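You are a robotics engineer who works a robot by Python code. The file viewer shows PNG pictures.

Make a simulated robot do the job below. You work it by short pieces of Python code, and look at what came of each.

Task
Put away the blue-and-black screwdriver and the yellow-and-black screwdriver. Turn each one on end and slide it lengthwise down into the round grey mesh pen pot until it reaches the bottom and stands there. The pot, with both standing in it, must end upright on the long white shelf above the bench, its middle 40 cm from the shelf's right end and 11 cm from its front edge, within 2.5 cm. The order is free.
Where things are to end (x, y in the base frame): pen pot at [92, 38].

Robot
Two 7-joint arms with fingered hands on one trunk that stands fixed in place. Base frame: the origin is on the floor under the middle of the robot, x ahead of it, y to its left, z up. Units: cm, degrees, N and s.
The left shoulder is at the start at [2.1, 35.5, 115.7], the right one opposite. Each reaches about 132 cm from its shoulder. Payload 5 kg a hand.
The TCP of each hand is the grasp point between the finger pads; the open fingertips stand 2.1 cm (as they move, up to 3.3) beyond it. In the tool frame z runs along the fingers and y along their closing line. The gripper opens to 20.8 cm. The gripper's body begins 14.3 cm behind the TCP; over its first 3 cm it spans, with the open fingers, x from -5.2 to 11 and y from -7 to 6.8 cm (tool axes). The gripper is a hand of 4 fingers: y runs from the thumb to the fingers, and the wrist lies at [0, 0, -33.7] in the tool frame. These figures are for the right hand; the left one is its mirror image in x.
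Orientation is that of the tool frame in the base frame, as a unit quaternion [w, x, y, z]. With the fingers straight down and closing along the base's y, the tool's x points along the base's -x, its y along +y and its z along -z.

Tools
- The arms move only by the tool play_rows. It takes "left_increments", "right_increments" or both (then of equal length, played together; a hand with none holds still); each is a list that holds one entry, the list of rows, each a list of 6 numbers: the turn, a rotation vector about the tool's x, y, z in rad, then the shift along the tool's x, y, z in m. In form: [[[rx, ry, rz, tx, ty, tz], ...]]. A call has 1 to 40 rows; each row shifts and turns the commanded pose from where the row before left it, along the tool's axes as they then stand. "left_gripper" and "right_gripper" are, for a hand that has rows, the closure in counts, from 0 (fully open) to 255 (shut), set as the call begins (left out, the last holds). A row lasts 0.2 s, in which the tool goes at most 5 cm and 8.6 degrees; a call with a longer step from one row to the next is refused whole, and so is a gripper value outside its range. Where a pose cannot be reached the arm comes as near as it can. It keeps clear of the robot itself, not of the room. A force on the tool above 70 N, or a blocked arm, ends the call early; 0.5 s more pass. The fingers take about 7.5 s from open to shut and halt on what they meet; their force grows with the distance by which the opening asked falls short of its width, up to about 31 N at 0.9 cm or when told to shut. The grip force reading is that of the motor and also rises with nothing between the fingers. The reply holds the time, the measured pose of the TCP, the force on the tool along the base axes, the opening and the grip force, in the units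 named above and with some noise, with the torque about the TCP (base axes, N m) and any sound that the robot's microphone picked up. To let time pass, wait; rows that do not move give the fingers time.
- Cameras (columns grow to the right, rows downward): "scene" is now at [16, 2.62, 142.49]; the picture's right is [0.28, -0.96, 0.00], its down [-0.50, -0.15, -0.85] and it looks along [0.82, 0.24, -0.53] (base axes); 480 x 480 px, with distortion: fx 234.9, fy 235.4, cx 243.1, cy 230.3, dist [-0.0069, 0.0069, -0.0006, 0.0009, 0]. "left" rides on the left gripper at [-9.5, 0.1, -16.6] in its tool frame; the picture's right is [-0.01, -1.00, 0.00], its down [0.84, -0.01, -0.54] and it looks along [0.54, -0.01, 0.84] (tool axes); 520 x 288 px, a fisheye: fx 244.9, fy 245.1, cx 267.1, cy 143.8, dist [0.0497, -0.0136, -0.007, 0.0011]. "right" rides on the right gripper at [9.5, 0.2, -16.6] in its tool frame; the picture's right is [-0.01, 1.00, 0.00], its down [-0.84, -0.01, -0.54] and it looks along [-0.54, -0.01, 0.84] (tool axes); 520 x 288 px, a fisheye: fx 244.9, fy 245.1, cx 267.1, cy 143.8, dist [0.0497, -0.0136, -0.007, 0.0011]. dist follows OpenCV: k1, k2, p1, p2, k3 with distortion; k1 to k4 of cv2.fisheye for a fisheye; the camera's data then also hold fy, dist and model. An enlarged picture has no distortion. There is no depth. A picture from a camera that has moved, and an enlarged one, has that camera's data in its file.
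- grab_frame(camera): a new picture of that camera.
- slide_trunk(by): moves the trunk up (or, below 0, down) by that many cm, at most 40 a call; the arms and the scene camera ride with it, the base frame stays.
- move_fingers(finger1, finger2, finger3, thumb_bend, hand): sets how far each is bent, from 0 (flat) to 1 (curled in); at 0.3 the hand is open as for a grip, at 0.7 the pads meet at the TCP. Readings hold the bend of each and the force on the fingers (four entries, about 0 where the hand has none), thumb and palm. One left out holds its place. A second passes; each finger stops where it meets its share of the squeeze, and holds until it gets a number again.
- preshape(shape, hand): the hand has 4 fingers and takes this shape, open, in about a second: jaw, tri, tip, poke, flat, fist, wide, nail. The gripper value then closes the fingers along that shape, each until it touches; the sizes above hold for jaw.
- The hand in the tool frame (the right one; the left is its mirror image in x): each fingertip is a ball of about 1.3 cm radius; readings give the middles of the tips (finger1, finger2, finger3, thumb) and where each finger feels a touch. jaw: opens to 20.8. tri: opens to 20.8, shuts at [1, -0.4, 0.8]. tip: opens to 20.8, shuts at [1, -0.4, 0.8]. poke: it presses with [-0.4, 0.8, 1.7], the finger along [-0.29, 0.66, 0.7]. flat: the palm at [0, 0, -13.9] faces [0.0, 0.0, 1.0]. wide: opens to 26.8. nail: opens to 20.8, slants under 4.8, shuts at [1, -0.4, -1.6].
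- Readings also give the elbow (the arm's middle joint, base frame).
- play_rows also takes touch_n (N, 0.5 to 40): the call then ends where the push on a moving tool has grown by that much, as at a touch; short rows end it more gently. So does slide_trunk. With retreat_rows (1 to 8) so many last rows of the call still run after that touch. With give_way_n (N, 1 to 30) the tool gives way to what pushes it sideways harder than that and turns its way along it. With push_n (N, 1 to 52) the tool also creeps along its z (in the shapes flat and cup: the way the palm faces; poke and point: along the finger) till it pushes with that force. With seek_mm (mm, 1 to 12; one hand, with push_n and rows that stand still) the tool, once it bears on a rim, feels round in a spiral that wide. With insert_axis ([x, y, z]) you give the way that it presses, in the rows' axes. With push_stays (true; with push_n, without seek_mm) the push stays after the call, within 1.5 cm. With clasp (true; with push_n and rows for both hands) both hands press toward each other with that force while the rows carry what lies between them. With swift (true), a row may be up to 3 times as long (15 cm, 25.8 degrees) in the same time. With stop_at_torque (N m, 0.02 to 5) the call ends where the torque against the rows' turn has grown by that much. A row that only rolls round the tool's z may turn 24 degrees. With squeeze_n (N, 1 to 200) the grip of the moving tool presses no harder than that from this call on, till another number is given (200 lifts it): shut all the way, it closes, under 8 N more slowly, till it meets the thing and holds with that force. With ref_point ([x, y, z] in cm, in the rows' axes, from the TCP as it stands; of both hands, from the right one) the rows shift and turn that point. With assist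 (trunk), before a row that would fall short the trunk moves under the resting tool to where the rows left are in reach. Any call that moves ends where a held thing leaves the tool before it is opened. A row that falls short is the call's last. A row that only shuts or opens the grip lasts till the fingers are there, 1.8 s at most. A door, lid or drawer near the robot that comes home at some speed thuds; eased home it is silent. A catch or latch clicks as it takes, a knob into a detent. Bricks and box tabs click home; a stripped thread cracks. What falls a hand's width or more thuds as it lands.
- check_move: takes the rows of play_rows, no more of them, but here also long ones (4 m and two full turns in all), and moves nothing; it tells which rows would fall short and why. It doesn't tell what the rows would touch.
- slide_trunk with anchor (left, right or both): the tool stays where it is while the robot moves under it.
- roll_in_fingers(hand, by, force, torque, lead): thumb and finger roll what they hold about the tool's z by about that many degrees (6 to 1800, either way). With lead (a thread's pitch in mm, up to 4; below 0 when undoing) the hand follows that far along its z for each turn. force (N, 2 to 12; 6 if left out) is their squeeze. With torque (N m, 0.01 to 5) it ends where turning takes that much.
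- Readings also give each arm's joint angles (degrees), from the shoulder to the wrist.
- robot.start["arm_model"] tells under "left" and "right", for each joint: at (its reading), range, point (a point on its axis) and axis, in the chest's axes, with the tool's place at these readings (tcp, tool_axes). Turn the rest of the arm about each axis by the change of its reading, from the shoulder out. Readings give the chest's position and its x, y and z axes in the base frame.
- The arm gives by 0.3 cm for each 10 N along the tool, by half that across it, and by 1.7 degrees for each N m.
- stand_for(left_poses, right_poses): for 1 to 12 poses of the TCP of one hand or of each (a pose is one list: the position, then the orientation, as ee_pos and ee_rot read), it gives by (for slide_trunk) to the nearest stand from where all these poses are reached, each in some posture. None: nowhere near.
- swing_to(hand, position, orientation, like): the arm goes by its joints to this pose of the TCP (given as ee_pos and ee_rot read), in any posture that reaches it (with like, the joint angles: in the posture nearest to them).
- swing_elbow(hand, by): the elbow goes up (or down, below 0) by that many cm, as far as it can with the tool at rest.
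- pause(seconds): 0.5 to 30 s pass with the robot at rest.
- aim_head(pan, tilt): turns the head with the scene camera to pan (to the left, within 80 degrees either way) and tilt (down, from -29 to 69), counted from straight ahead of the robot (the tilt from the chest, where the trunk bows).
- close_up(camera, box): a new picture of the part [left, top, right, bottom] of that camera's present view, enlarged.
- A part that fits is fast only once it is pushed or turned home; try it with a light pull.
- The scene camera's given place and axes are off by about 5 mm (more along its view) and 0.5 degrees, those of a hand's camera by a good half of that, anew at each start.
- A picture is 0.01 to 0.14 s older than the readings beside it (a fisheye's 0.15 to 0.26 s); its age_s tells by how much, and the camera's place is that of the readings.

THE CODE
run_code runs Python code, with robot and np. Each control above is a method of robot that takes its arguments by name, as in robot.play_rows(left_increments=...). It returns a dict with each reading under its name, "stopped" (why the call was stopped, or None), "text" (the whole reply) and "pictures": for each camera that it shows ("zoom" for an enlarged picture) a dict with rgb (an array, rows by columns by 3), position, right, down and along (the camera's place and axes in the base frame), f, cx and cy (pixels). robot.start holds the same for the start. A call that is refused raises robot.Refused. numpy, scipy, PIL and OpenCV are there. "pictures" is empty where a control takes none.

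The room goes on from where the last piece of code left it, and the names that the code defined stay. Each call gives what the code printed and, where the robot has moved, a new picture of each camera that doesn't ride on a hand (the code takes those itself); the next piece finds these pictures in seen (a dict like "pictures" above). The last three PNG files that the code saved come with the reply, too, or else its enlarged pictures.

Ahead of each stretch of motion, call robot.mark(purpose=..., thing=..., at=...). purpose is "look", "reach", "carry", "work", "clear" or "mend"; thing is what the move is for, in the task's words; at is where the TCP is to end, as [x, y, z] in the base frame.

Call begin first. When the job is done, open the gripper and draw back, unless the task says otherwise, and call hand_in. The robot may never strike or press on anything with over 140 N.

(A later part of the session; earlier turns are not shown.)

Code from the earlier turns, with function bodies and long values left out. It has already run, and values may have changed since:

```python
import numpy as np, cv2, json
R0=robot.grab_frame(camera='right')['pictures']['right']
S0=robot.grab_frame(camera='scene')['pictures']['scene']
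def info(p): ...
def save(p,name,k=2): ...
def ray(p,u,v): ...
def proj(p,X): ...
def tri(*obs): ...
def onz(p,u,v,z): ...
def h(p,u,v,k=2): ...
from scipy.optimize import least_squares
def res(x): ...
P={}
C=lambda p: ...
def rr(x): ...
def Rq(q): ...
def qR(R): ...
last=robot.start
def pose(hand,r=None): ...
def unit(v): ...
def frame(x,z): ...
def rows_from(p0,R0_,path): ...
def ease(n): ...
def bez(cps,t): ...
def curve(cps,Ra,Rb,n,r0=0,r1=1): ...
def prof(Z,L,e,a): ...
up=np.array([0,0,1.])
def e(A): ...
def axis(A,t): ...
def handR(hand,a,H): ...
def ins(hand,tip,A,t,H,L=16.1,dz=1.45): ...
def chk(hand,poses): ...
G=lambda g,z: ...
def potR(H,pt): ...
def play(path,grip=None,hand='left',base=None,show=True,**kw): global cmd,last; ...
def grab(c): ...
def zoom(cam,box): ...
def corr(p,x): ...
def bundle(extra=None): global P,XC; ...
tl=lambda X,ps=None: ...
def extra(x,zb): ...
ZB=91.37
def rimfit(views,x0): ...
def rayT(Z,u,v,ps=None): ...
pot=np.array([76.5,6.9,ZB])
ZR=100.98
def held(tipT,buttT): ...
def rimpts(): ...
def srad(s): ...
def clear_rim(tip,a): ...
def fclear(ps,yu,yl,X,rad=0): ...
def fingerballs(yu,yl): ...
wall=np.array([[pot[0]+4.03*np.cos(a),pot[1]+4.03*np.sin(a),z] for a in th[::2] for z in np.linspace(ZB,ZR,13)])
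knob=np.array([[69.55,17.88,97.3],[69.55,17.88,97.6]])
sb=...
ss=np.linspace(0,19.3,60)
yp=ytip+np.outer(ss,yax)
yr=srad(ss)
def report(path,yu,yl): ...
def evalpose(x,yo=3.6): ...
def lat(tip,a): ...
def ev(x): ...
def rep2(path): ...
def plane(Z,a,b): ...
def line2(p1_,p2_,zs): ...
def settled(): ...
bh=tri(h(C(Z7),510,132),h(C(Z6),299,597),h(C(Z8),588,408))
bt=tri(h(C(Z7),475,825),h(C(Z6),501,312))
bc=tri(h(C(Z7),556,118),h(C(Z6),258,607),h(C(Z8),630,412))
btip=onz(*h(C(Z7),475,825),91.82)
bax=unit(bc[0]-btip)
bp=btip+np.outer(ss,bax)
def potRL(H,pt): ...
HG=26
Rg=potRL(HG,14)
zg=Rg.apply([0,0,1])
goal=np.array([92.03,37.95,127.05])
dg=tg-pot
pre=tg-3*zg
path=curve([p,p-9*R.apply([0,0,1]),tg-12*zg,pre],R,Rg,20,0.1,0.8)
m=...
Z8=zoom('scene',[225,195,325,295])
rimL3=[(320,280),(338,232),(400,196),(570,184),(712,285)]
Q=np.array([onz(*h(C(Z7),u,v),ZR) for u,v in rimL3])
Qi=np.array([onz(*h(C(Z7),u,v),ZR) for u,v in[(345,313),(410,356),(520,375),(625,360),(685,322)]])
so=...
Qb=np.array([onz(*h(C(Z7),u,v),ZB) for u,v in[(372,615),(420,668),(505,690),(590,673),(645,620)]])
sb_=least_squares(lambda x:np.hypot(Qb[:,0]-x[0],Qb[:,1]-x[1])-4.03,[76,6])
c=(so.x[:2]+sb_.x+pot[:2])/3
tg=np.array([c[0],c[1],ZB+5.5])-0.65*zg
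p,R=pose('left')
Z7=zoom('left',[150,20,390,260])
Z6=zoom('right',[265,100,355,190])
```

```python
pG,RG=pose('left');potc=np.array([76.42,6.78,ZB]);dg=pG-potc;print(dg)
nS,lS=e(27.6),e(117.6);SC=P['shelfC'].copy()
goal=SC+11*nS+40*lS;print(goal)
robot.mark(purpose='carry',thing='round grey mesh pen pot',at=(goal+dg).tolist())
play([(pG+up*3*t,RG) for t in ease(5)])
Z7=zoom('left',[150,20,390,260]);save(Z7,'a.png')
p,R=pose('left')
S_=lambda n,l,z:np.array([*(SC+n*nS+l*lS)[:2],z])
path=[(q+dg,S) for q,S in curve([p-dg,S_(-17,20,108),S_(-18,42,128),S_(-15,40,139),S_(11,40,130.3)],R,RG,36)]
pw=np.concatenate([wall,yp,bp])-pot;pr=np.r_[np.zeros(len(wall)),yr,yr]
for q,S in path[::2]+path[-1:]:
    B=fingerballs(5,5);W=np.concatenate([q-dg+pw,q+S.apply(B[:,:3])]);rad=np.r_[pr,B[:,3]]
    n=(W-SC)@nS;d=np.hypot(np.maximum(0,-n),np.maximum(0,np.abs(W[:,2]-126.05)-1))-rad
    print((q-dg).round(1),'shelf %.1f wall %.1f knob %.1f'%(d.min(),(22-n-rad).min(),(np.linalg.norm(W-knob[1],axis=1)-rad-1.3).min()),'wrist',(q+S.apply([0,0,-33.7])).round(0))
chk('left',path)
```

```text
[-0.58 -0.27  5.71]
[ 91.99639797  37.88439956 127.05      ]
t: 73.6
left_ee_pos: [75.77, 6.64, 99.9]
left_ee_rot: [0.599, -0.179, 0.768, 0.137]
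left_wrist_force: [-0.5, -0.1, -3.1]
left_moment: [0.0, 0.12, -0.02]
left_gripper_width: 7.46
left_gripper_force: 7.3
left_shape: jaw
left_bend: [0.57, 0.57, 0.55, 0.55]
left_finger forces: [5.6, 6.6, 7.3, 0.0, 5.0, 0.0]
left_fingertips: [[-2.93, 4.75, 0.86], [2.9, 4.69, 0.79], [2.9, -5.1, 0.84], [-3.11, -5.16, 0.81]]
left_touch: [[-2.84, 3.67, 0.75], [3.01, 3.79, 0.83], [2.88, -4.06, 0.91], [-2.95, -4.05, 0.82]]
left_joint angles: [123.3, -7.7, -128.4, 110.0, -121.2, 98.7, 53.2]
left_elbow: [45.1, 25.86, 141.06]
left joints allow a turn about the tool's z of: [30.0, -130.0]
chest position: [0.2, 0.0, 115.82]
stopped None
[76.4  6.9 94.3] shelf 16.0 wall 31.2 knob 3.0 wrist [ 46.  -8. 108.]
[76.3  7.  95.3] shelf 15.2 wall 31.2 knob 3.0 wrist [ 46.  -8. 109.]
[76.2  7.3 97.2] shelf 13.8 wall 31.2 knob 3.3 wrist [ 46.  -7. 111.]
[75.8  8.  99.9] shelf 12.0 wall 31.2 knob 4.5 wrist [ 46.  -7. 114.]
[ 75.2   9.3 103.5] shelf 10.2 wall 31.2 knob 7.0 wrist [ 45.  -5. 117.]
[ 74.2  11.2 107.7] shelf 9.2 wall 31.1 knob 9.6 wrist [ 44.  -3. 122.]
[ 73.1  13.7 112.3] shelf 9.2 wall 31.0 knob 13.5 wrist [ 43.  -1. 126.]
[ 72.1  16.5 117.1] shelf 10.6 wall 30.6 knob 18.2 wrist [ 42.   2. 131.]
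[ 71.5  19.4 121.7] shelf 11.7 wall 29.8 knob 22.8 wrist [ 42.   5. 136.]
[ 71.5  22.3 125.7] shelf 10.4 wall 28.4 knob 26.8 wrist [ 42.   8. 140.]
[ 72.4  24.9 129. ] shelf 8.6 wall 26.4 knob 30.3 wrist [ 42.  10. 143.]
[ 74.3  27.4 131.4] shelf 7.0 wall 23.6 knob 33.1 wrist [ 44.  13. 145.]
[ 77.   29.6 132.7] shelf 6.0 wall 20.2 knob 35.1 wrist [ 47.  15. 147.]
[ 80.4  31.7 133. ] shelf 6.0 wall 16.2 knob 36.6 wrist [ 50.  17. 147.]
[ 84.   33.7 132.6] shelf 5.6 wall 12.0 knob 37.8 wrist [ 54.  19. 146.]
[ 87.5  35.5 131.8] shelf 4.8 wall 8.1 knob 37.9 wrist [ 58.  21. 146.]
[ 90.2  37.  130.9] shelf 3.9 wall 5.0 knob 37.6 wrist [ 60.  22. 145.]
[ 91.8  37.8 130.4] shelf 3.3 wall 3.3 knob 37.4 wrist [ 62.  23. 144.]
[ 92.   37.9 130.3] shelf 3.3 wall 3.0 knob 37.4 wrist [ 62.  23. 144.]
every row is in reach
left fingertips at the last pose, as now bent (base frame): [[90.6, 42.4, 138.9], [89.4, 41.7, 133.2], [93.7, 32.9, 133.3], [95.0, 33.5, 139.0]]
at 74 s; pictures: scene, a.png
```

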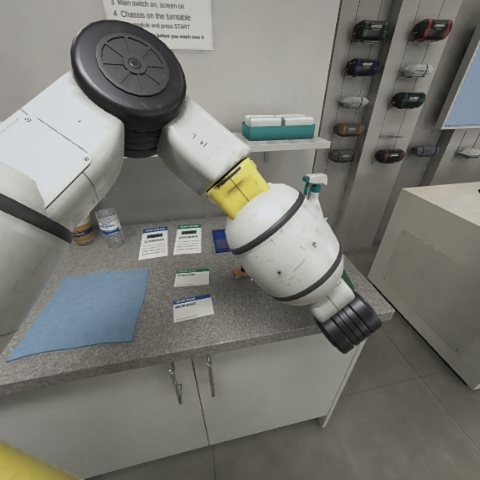

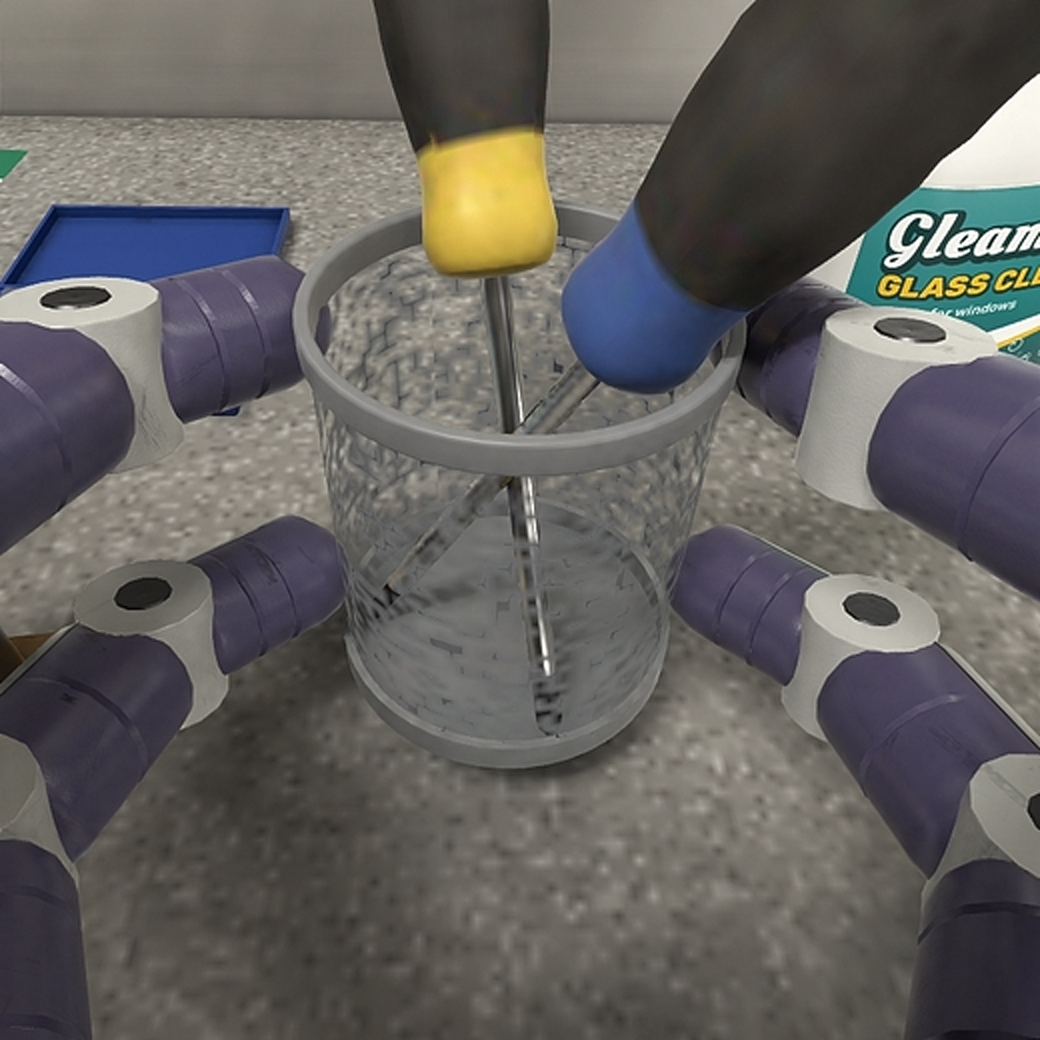

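```python
play(path)
L4=grab('left');save(L4,'a.png')
R4=grab('right');save(R4,'b.png')
Z7=zoom('left',[150,20,390,260]);save(Z7,'c.png')
print(pose('left')[0]-dg)
```

```text
t: 81.3
left_ee_pos: [91.39, 37.6, 136.25]
left_ee_rot: [0.602, -0.181, 0.765, 0.139]
left_wrist_force: [0.3, 0.3, -2.3]
left_moment: [-0.04, 0.07, -0.05]
left_gripper_width: 7.46
left_gripper_force: 7.7
left_shape: jaw
left_bend: [0.57, 0.57, 0.55, 0.55]
left_finger forces: [5.6, 6.6, 7.3, 0.0, 5.0, 0.1]
left_fingertips: [[-2.93, 4.75, 0.86], [2.9, 4.69, 0.79], [2.9, -5.1, 0.84], [-3.11, -5.16, 0.81]]
left_touch: [[-2.92, 3.65, 0.8], [3.01, 3.66, 0.8], [2.9, -3.91, 0.75], [-2.99, -4.04, 0.75]]
left_joint angles: [141.5, 30.9, -125.1, 102.1, -126.8, 78.0, 7.7]
left_elbow: [32.19, 58.99, 149.77]
left joints allow a turn about the tool's z of: [190.0, -200.0]
chest position: [0.15, 0.06, 115.78]
stopped None
[ 91.97  37.87 130.54]
at 81 s; pictures: scene, a.png, b.png, c.png
```

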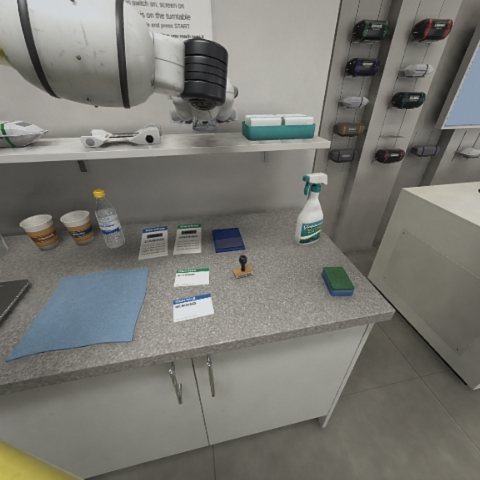

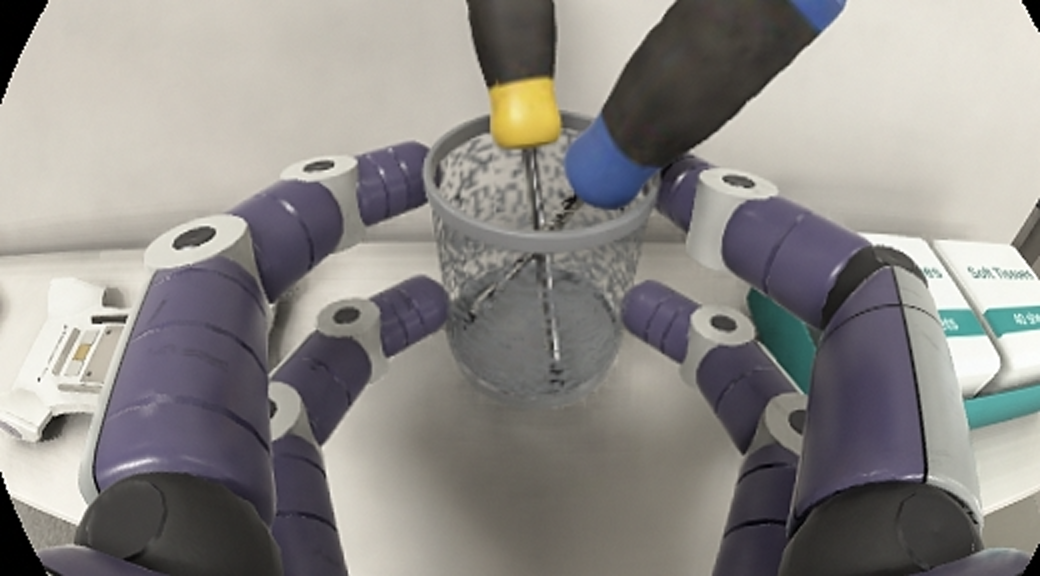

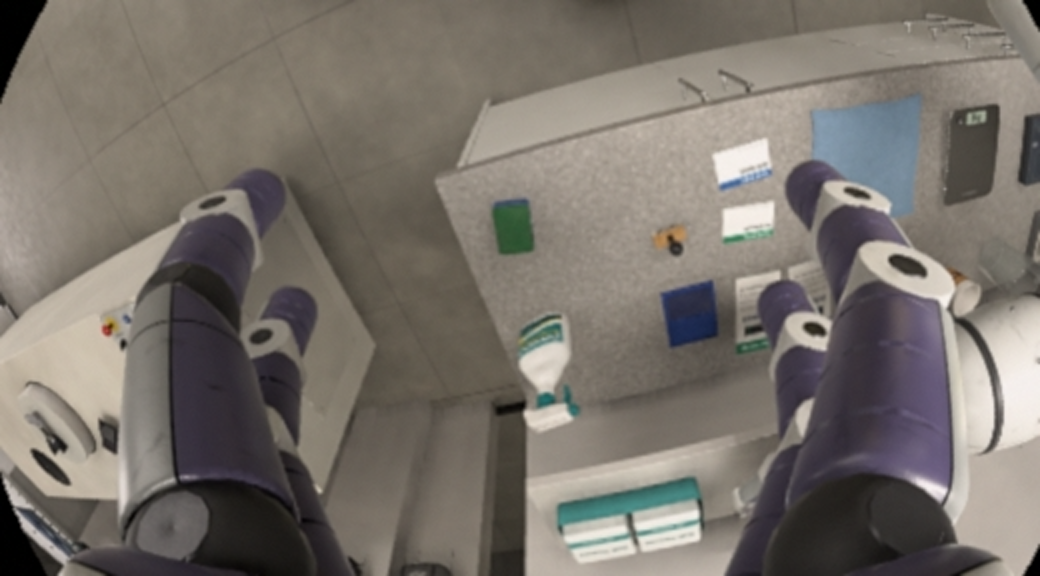

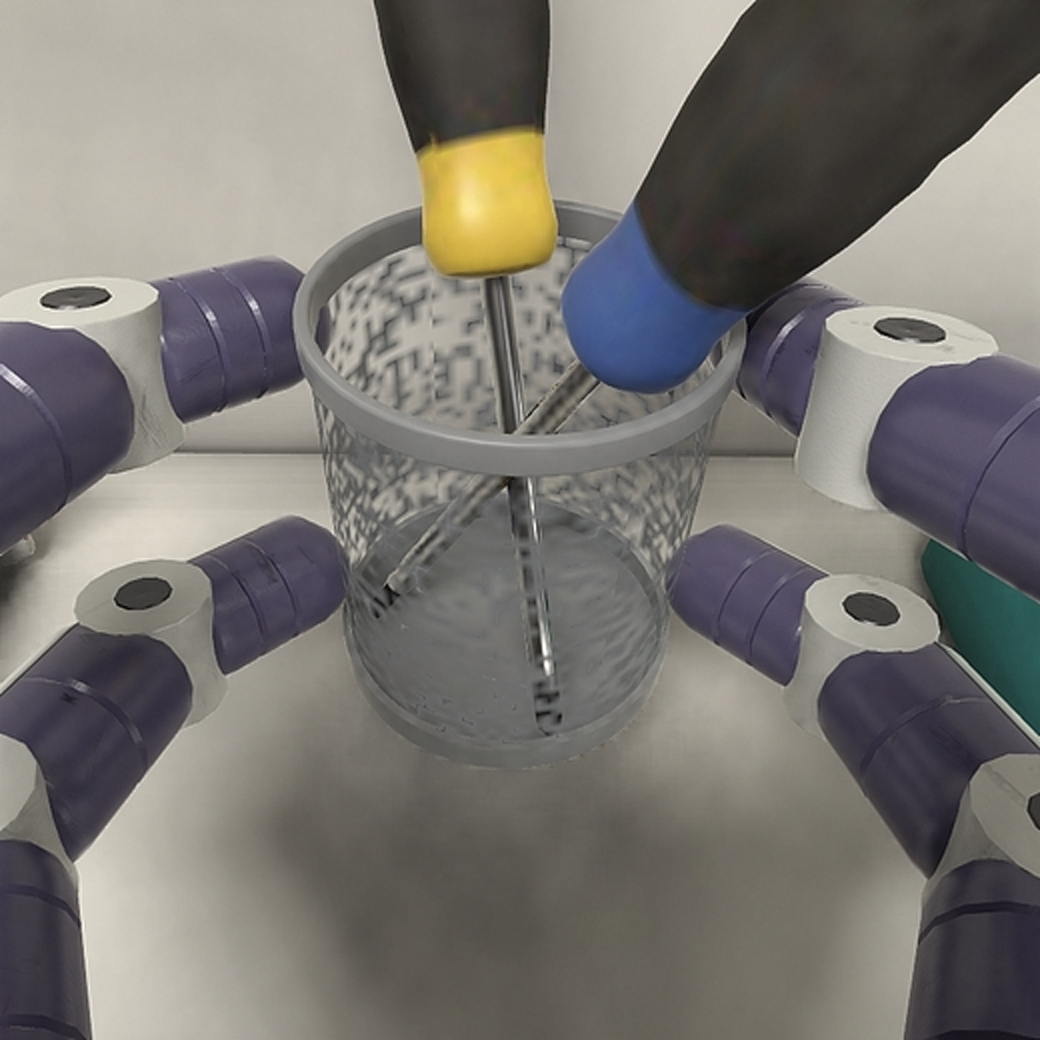

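```python
for nm,Z,u,v in[('front',L4,10,497),('front',L4,75,523),('front',L4,982,514),('front',L4,1030,494),('back',Z7,200,454),('back',Z7,770,457)]:
    X=onz(*h(C(Z),u,v),127.05);print(nm,round((X-SC)@nS,2),round((X-SC)@lS,2))
p,R=pose('left');tgS=np.array([92.0,37.95,127.05])+dg
path=curve([p,tgS+0.7*up],R,RG,7)[:-1]+[(tgS+(0.7-0.1*k)*up,RG) for k in range(0,16)]
play(path,touch_n=3.0)
print(pose('left')[0]-dg)
Z8=zoom('scene',[165,95,245,165]);save(Z8,'a.png')
Z7=zoom('left',[150,20,390,260]);save(Z7,'c.png')
```

```text
front -0.61 71.98
front -0.48 64.79
front -0.38 14.66
front -0.42 9.08
back 21.41 50.63
back 21.47 29.92
t: 84.6
left_ee_pos: [91.26, 37.45, 133.01]
left_ee_rot: [0.6, -0.178, 0.768, 0.136]
left_wrist_force: [0.4, -0.7, 0.3]
left_moment: [-0.05, -0.08, -0.02]
left_gripper_width: 7.45
left_gripper_force: 8.0
left_shape: jaw
left_bend: [0.57, 0.57, 0.55, 0.55]
left_finger forces: [5.9, 6.4, 7.5, 0.0, 5.1, 0.0]
left_fingertips: [[-2.93, 4.75, 0.86], [2.9, 4.69, 0.79], [2.9, -5.1, 0.84], [-3.11, -5.16, 0.81]]
left_touch: [[-2.88, 3.61, 0.81], [3.0, 3.73, 0.77], [2.97, -4.06, 0.77], [-3.05, -4.08, 0.8]]
left_joint angles: [139.8, 31.7, -125.4, 104.1, -128.8, 78.3, 9.7]
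left_elbow: [32.93, 59.59, 148.67]
left joints allow a turn about the tool's z of: [190.0, -200.0]
chest position: [0.12, 0.06, 115.78]
stopped in row 14 (left hand): the force on the tool changed by as much as was asked; the commanded pose now lies on the row's line, as far along as the tool got
stopped stopped in row 14 (left hand): the force on the tool changed by as much as was asked; the commanded pose now lies on the row's line, as far along as the tool got
[ 91.84  37.72 127.3 ]
at 85 s; pictures: scene, a.png, c.png
```

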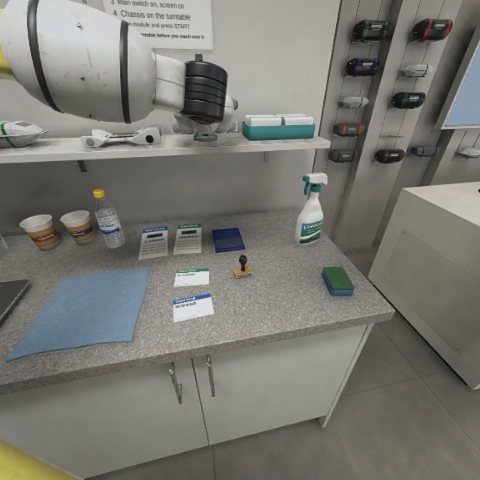

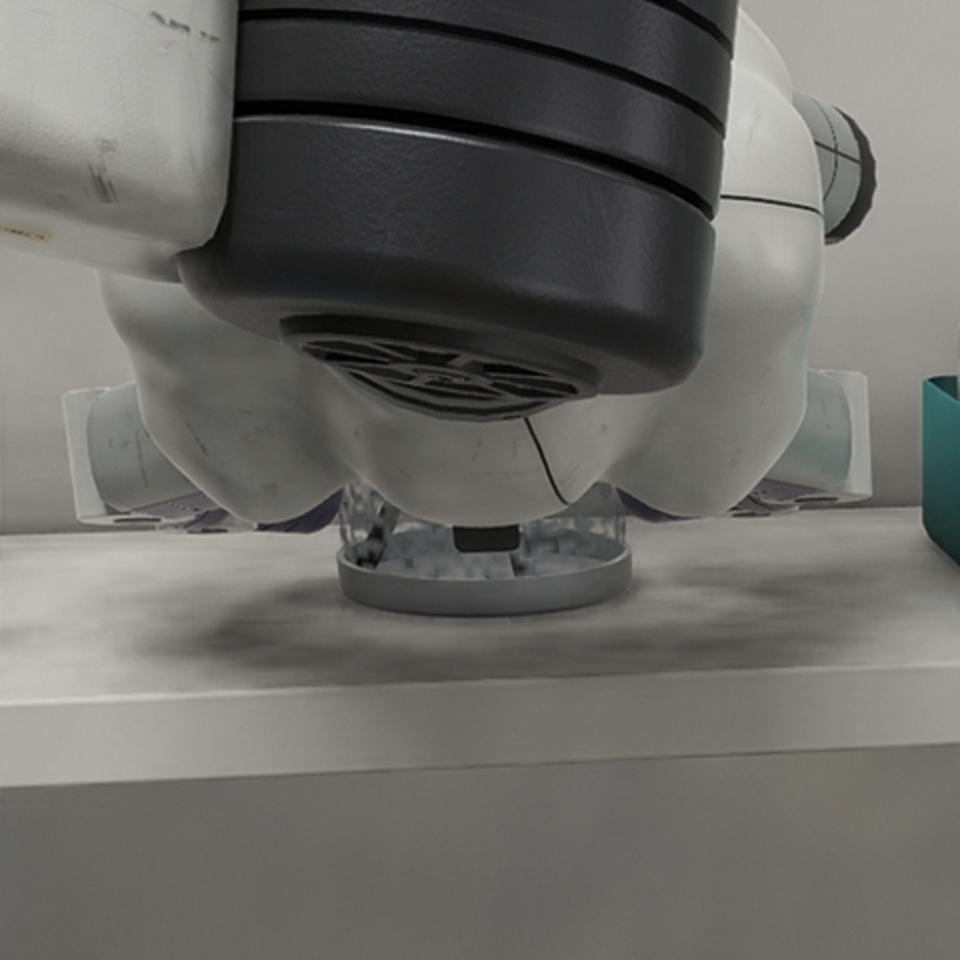

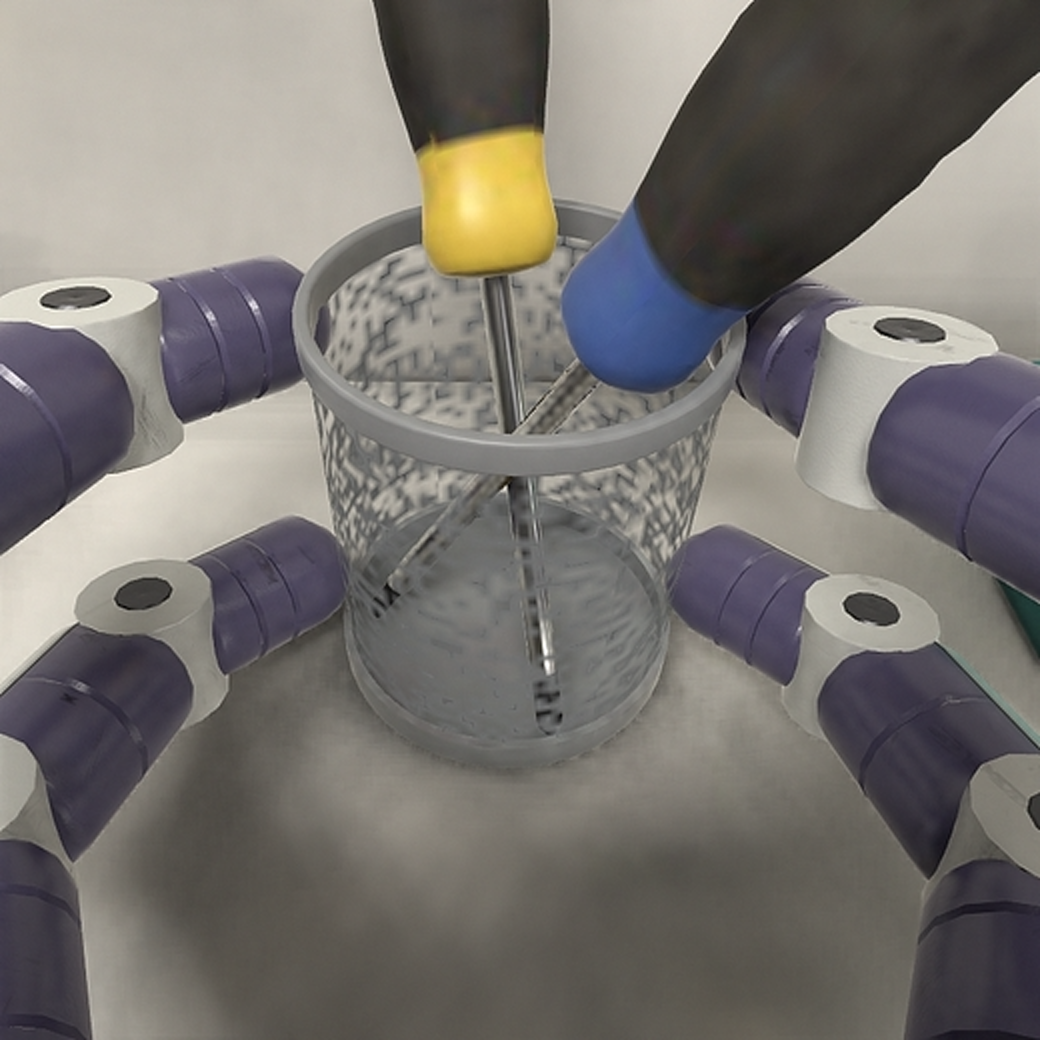

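```python
p,R=pose('left');end=p-22*nS+15*lS+3*up
robot.mark(purpose='clear',thing='round grey mesh pen pot',at=end.tolist())
path=curve([p,p-16*e(HG)+0.5*up,p-20*nS+3*lS+2*up,end],R,R,18)
off=(p-dg)-pot
print([round(min(fclear(ps,6.6,6.6,wall+off),fclear(ps,6.6,6.6,bp+off,yr)),1) for ps in path]);chk('left',path)
play([(p,R)]*4,grip=125)
assert last['left_gripper_width']>10 and max(last['left_finger forces'])<0.5
play(path,base=cmd)
Z8=zoom('scene',[155,65,255,165]);save(Z8,'a.png')
L5=grab('left');save(L5,'b.png')
S5=grab('scene');save(S5,'c.png')
```

```text
[np.float64(1.5), np.float64(1.5), np.float64(1.9), np.float64(2.9), np.float64(4.3), np.float64(6.0), np.float64(7.8), np.float64(9.4), np.float64(10.8), np.float64(12.1), np.float64(13.1), np.float64(14.1), np.float64(15.0), np.float64(15.8), np.float64(16.5), np.float64(17.2), np.float64(17.6), np.float64(17.8)]
every row is in reach
left fingertips at the last pose, as now bent (base frame): [[64.2, 45.6, 138.7], [62.9, 44.9, 133.1], [67.2, 36.1, 133.1], [68.5, 36.7, 138.9]]
t: 86.4
left_ee_pos: [91.26, 37.46, 133.01]
left_ee_rot: [0.599, -0.177, 0.769, 0.136]
left_wrist_force: [-0.7, -0.1, -0.6]
left_mean force: [-0.26, -0.1, 0.14]
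left_moment: [-0.01, -0.01, -0.03]
left_gripper_width: 10.59
left_gripper_force: 0.0
left_shape: jaw
left_bend: [0.5, 0.5, 0.5, 0.5]
left_finger forces: [0.1, 0.1, 0.1, 0.1, 0.0, 0.0]
left_fingertips: [[-2.92, 6.63, 0.77], [2.95, 6.67, 0.93], [2.89, -6.5, 0.86], [-3.01, -6.65, 0.79]]
left_joint angles: [139.8, 31.6, -125.4, 104.1, -128.7, 78.3, 9.6]
left_elbow: [32.93, 59.59, 148.67]
left joints allow a turn about the tool's z of: [190.0, -200.0]
chest position: [0.13, 0.06, 115.78]
stopped None
t: 90.5
left_ee_pos: [64.81, 40.69, 136.09]
left_ee_rot: [0.599, -0.177, 0.769, 0.136]
left_wrist_force: [-0.8, 0.5, -0.7]
left_moment: [0.02, -0.03, -0.07]
left_gripper_width: 10.6
left_gripper_force: 0.1
left_shape: jaw
left_bend: [0.5, 0.5, 0.5, 0.5]
left_finger forces: [0.0, 0.0, 0.0, 0.0, 0.1, 0.0]
left_fingertips: [[-2.92, 6.63, 0.77], [2.95, 6.67, 0.93], [2.83, -6.58, 0.91], [-3.01, -6.65, 0.79]]
left_joint angles: [154.4, 47.4, -116.3, 134.6, -118.2, 96.8, 10.4]
left_elbow: [19.34, 70.75, 148.44]
left joints allow a turn about the tool's z of: [180.0, -170.0]
chest position: [0.13, 0.05, 115.8]
stopped None
at 90 s; pictures: scene, a.png, b.png, c.png
```

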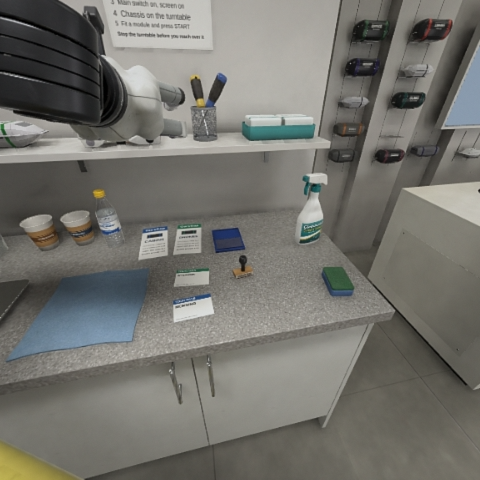

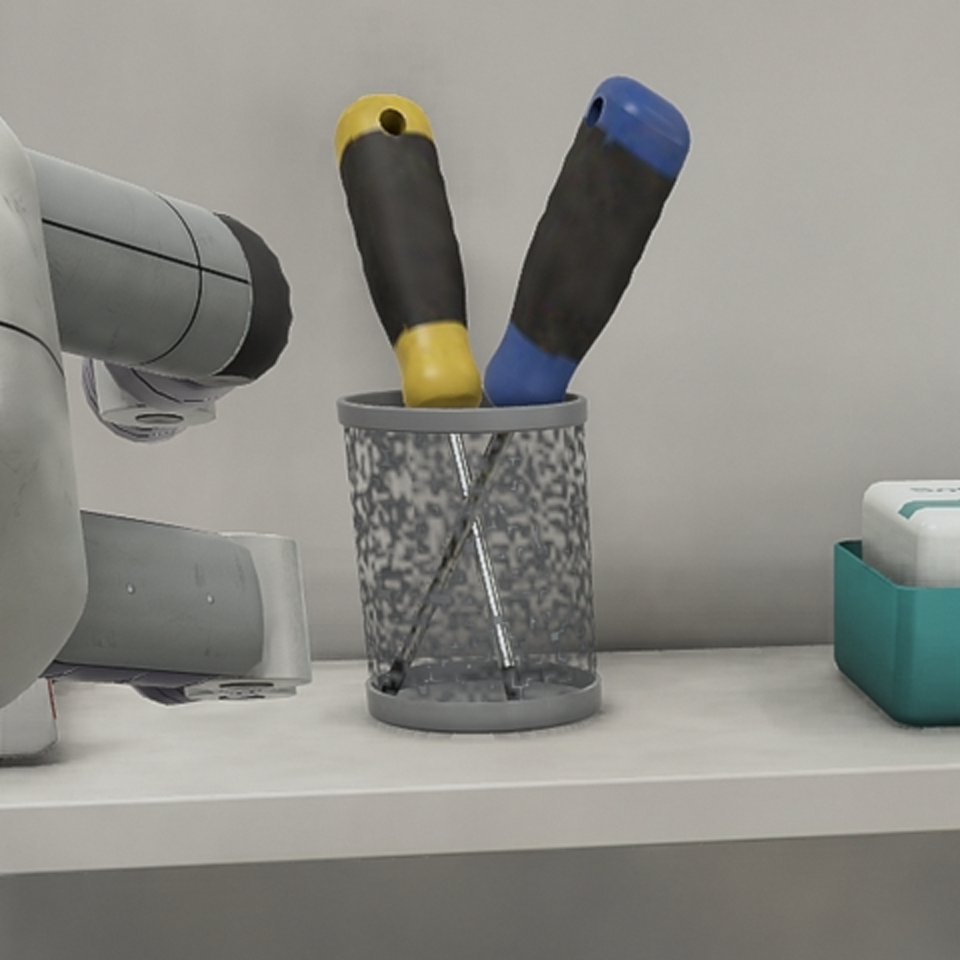

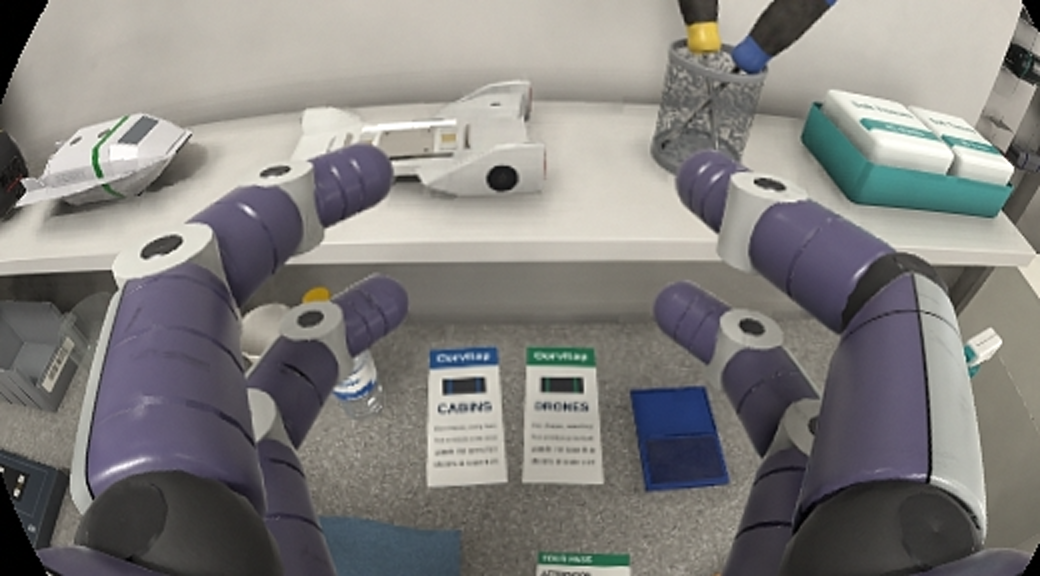

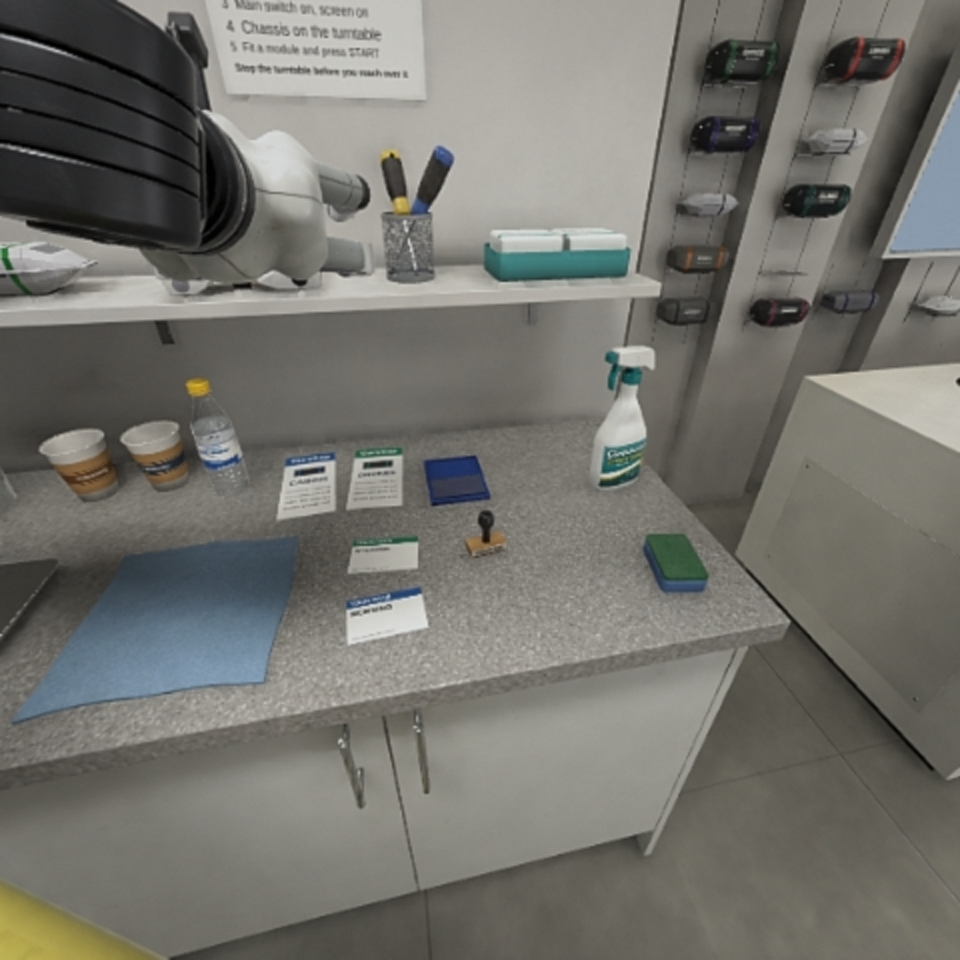

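```python
zs=127.05
Qb=np.array([onz(*h(C(L5),u,v),zs) for u,v in[(651,153),(658,165),(675,174)]]+[onz(*h(C(Z8),u,v),zs) for u,v in[(372,715),(410,728),(485,732),(560,724),(600,710)]])
c=least_squares(lambda x:np.hypot(Qb[:,0]-x[0],Qb[:,1]-x[1])-4.03,[92,38]);print(c.x,c.fun.round(2))
cor=onz(*h(C(L5),1035,255),zs);fr=onz(*h(C(L5),520,241),zs);l_=unit(fr-cor);n_=np.cross(l_,up);X=np.array([*c.x,zs])
print('hand view: from right end',(X-cor)@l_,'from front',(X-cor)@n_,' first fit:',(X-SC)@lS,(X-SC)@nS)
R5=grab('right')
save(np.concatenate([R0['rgb'][:200,220:],R5['rgb'][:200,220:]],0),'a.png',3)
save(np.concatenate([S0['rgb'][170:380,:400],S5['rgb'][170:380,:400]],0),'b.png',2.5)
save(zoom('left',[305,0,425,110]),'c.png')
```

```text
[92.37644607 38.10189188] [ 0.07  0.39  0.31 -0.26 -0.29 -0.16 -0.09  0.21]
hand view: from right end 38.5414585879759 from front 11.970098932237228  first fit: 40.016667695915906 11.437563322671217
at 90 s; pictures: a.png, b.png, c.png
```

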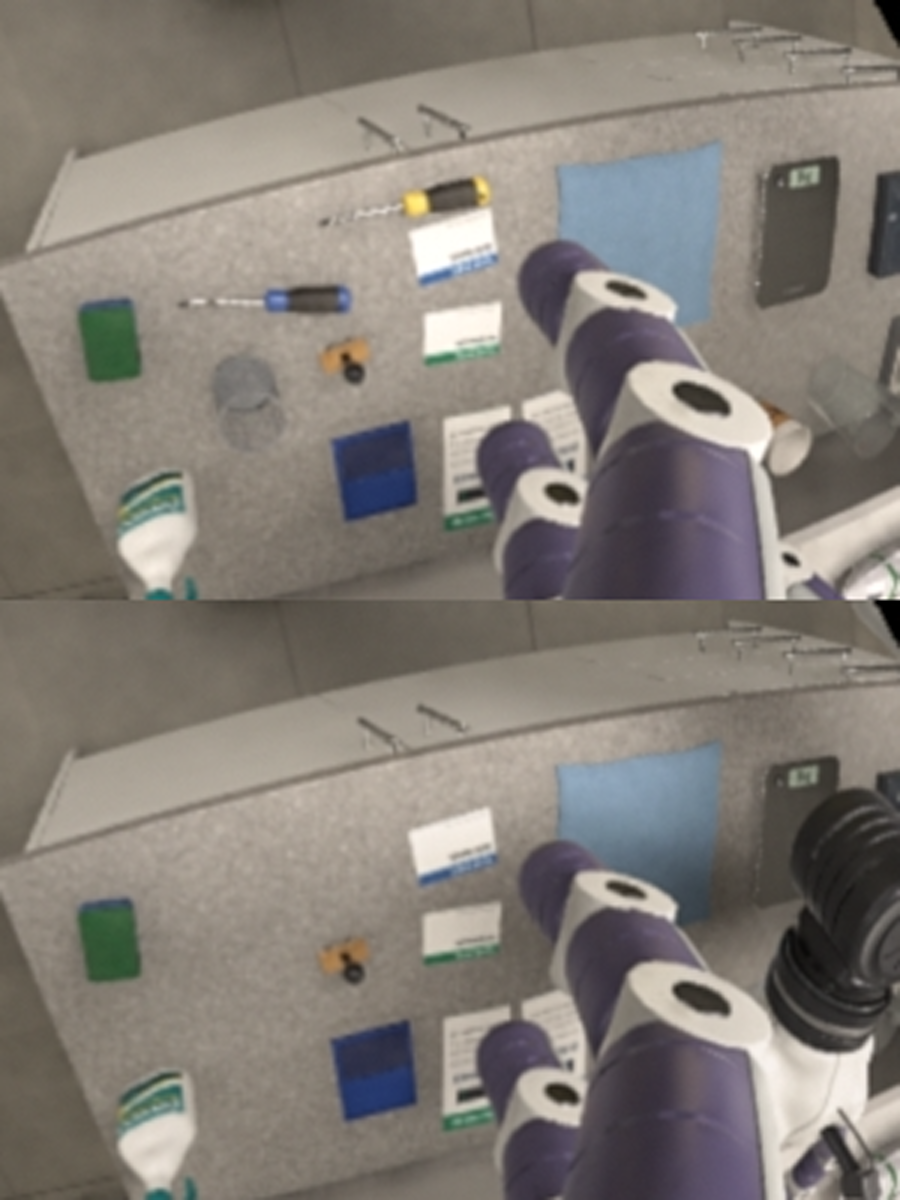

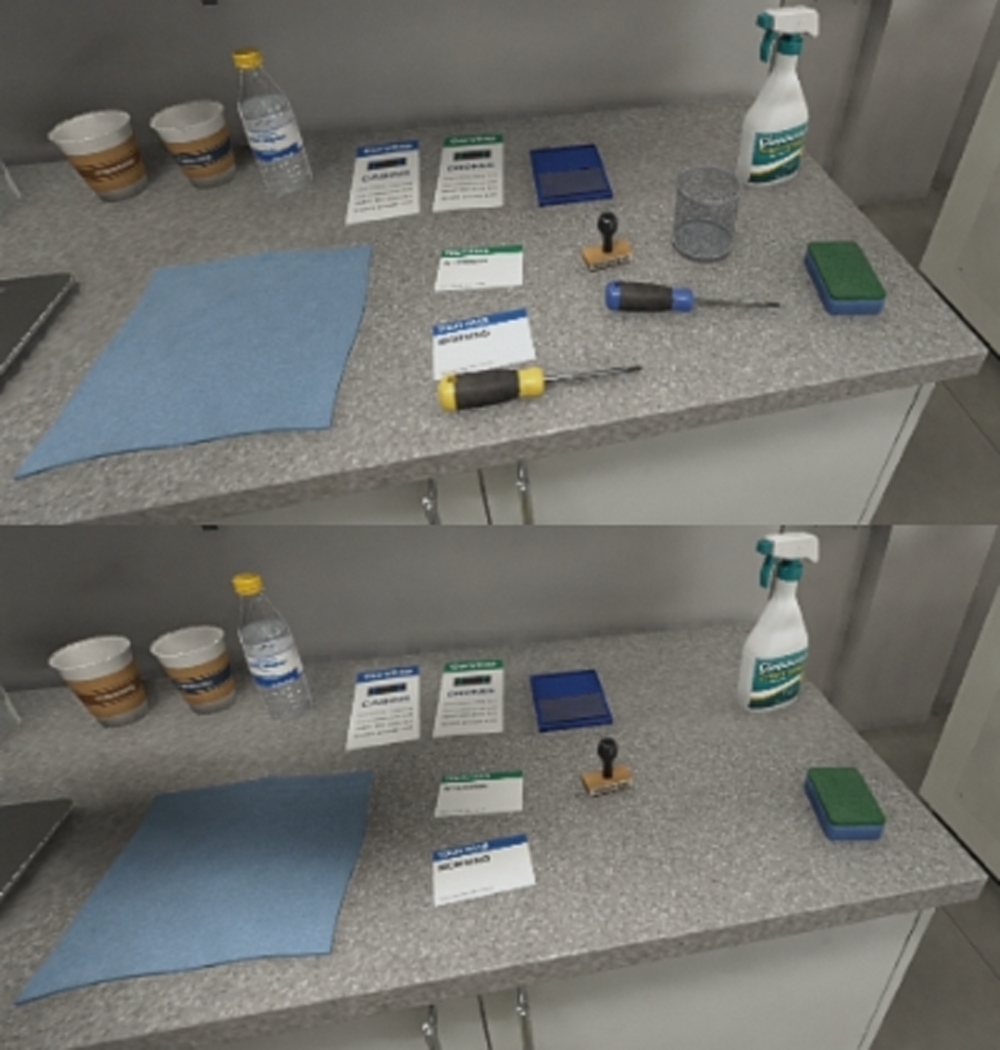

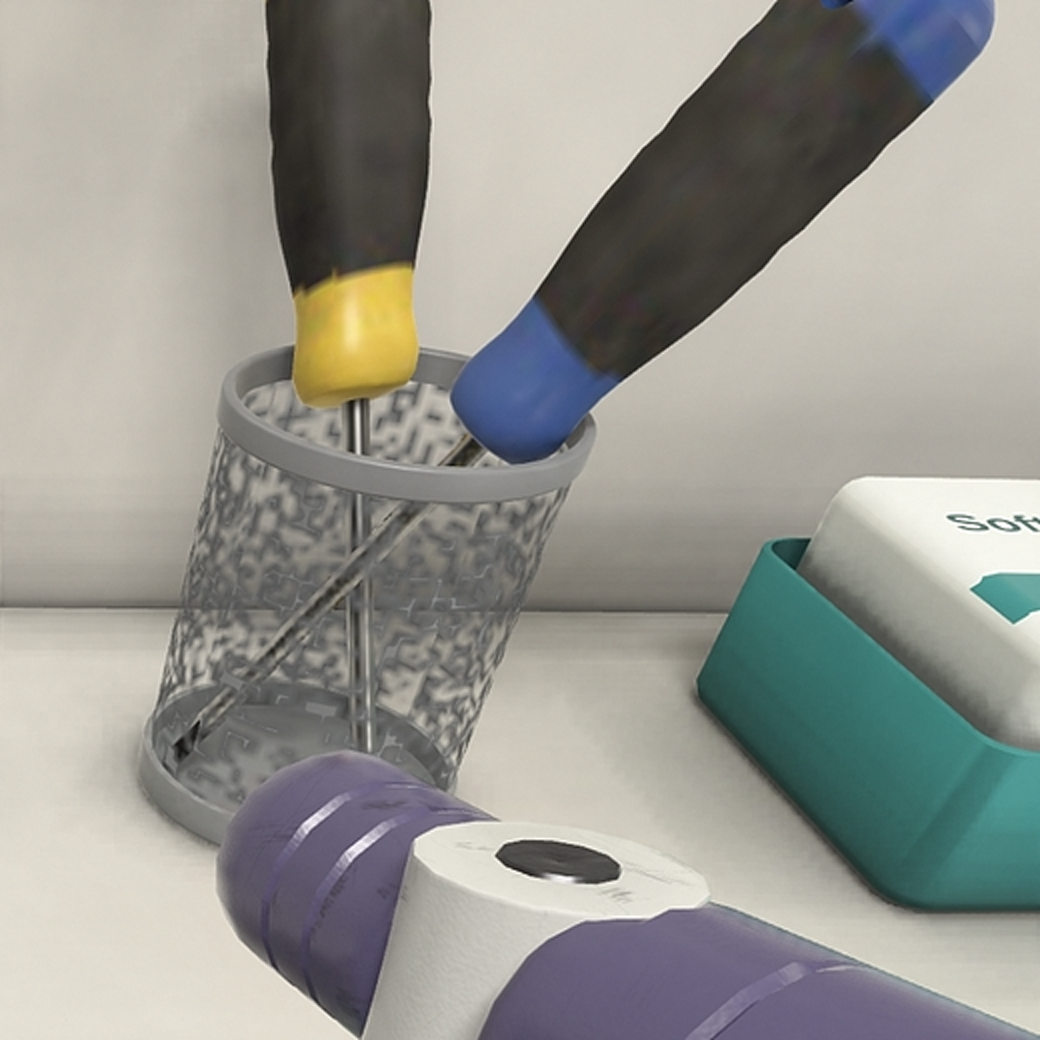

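Request:
hand_in()

```text
Handed in.
```

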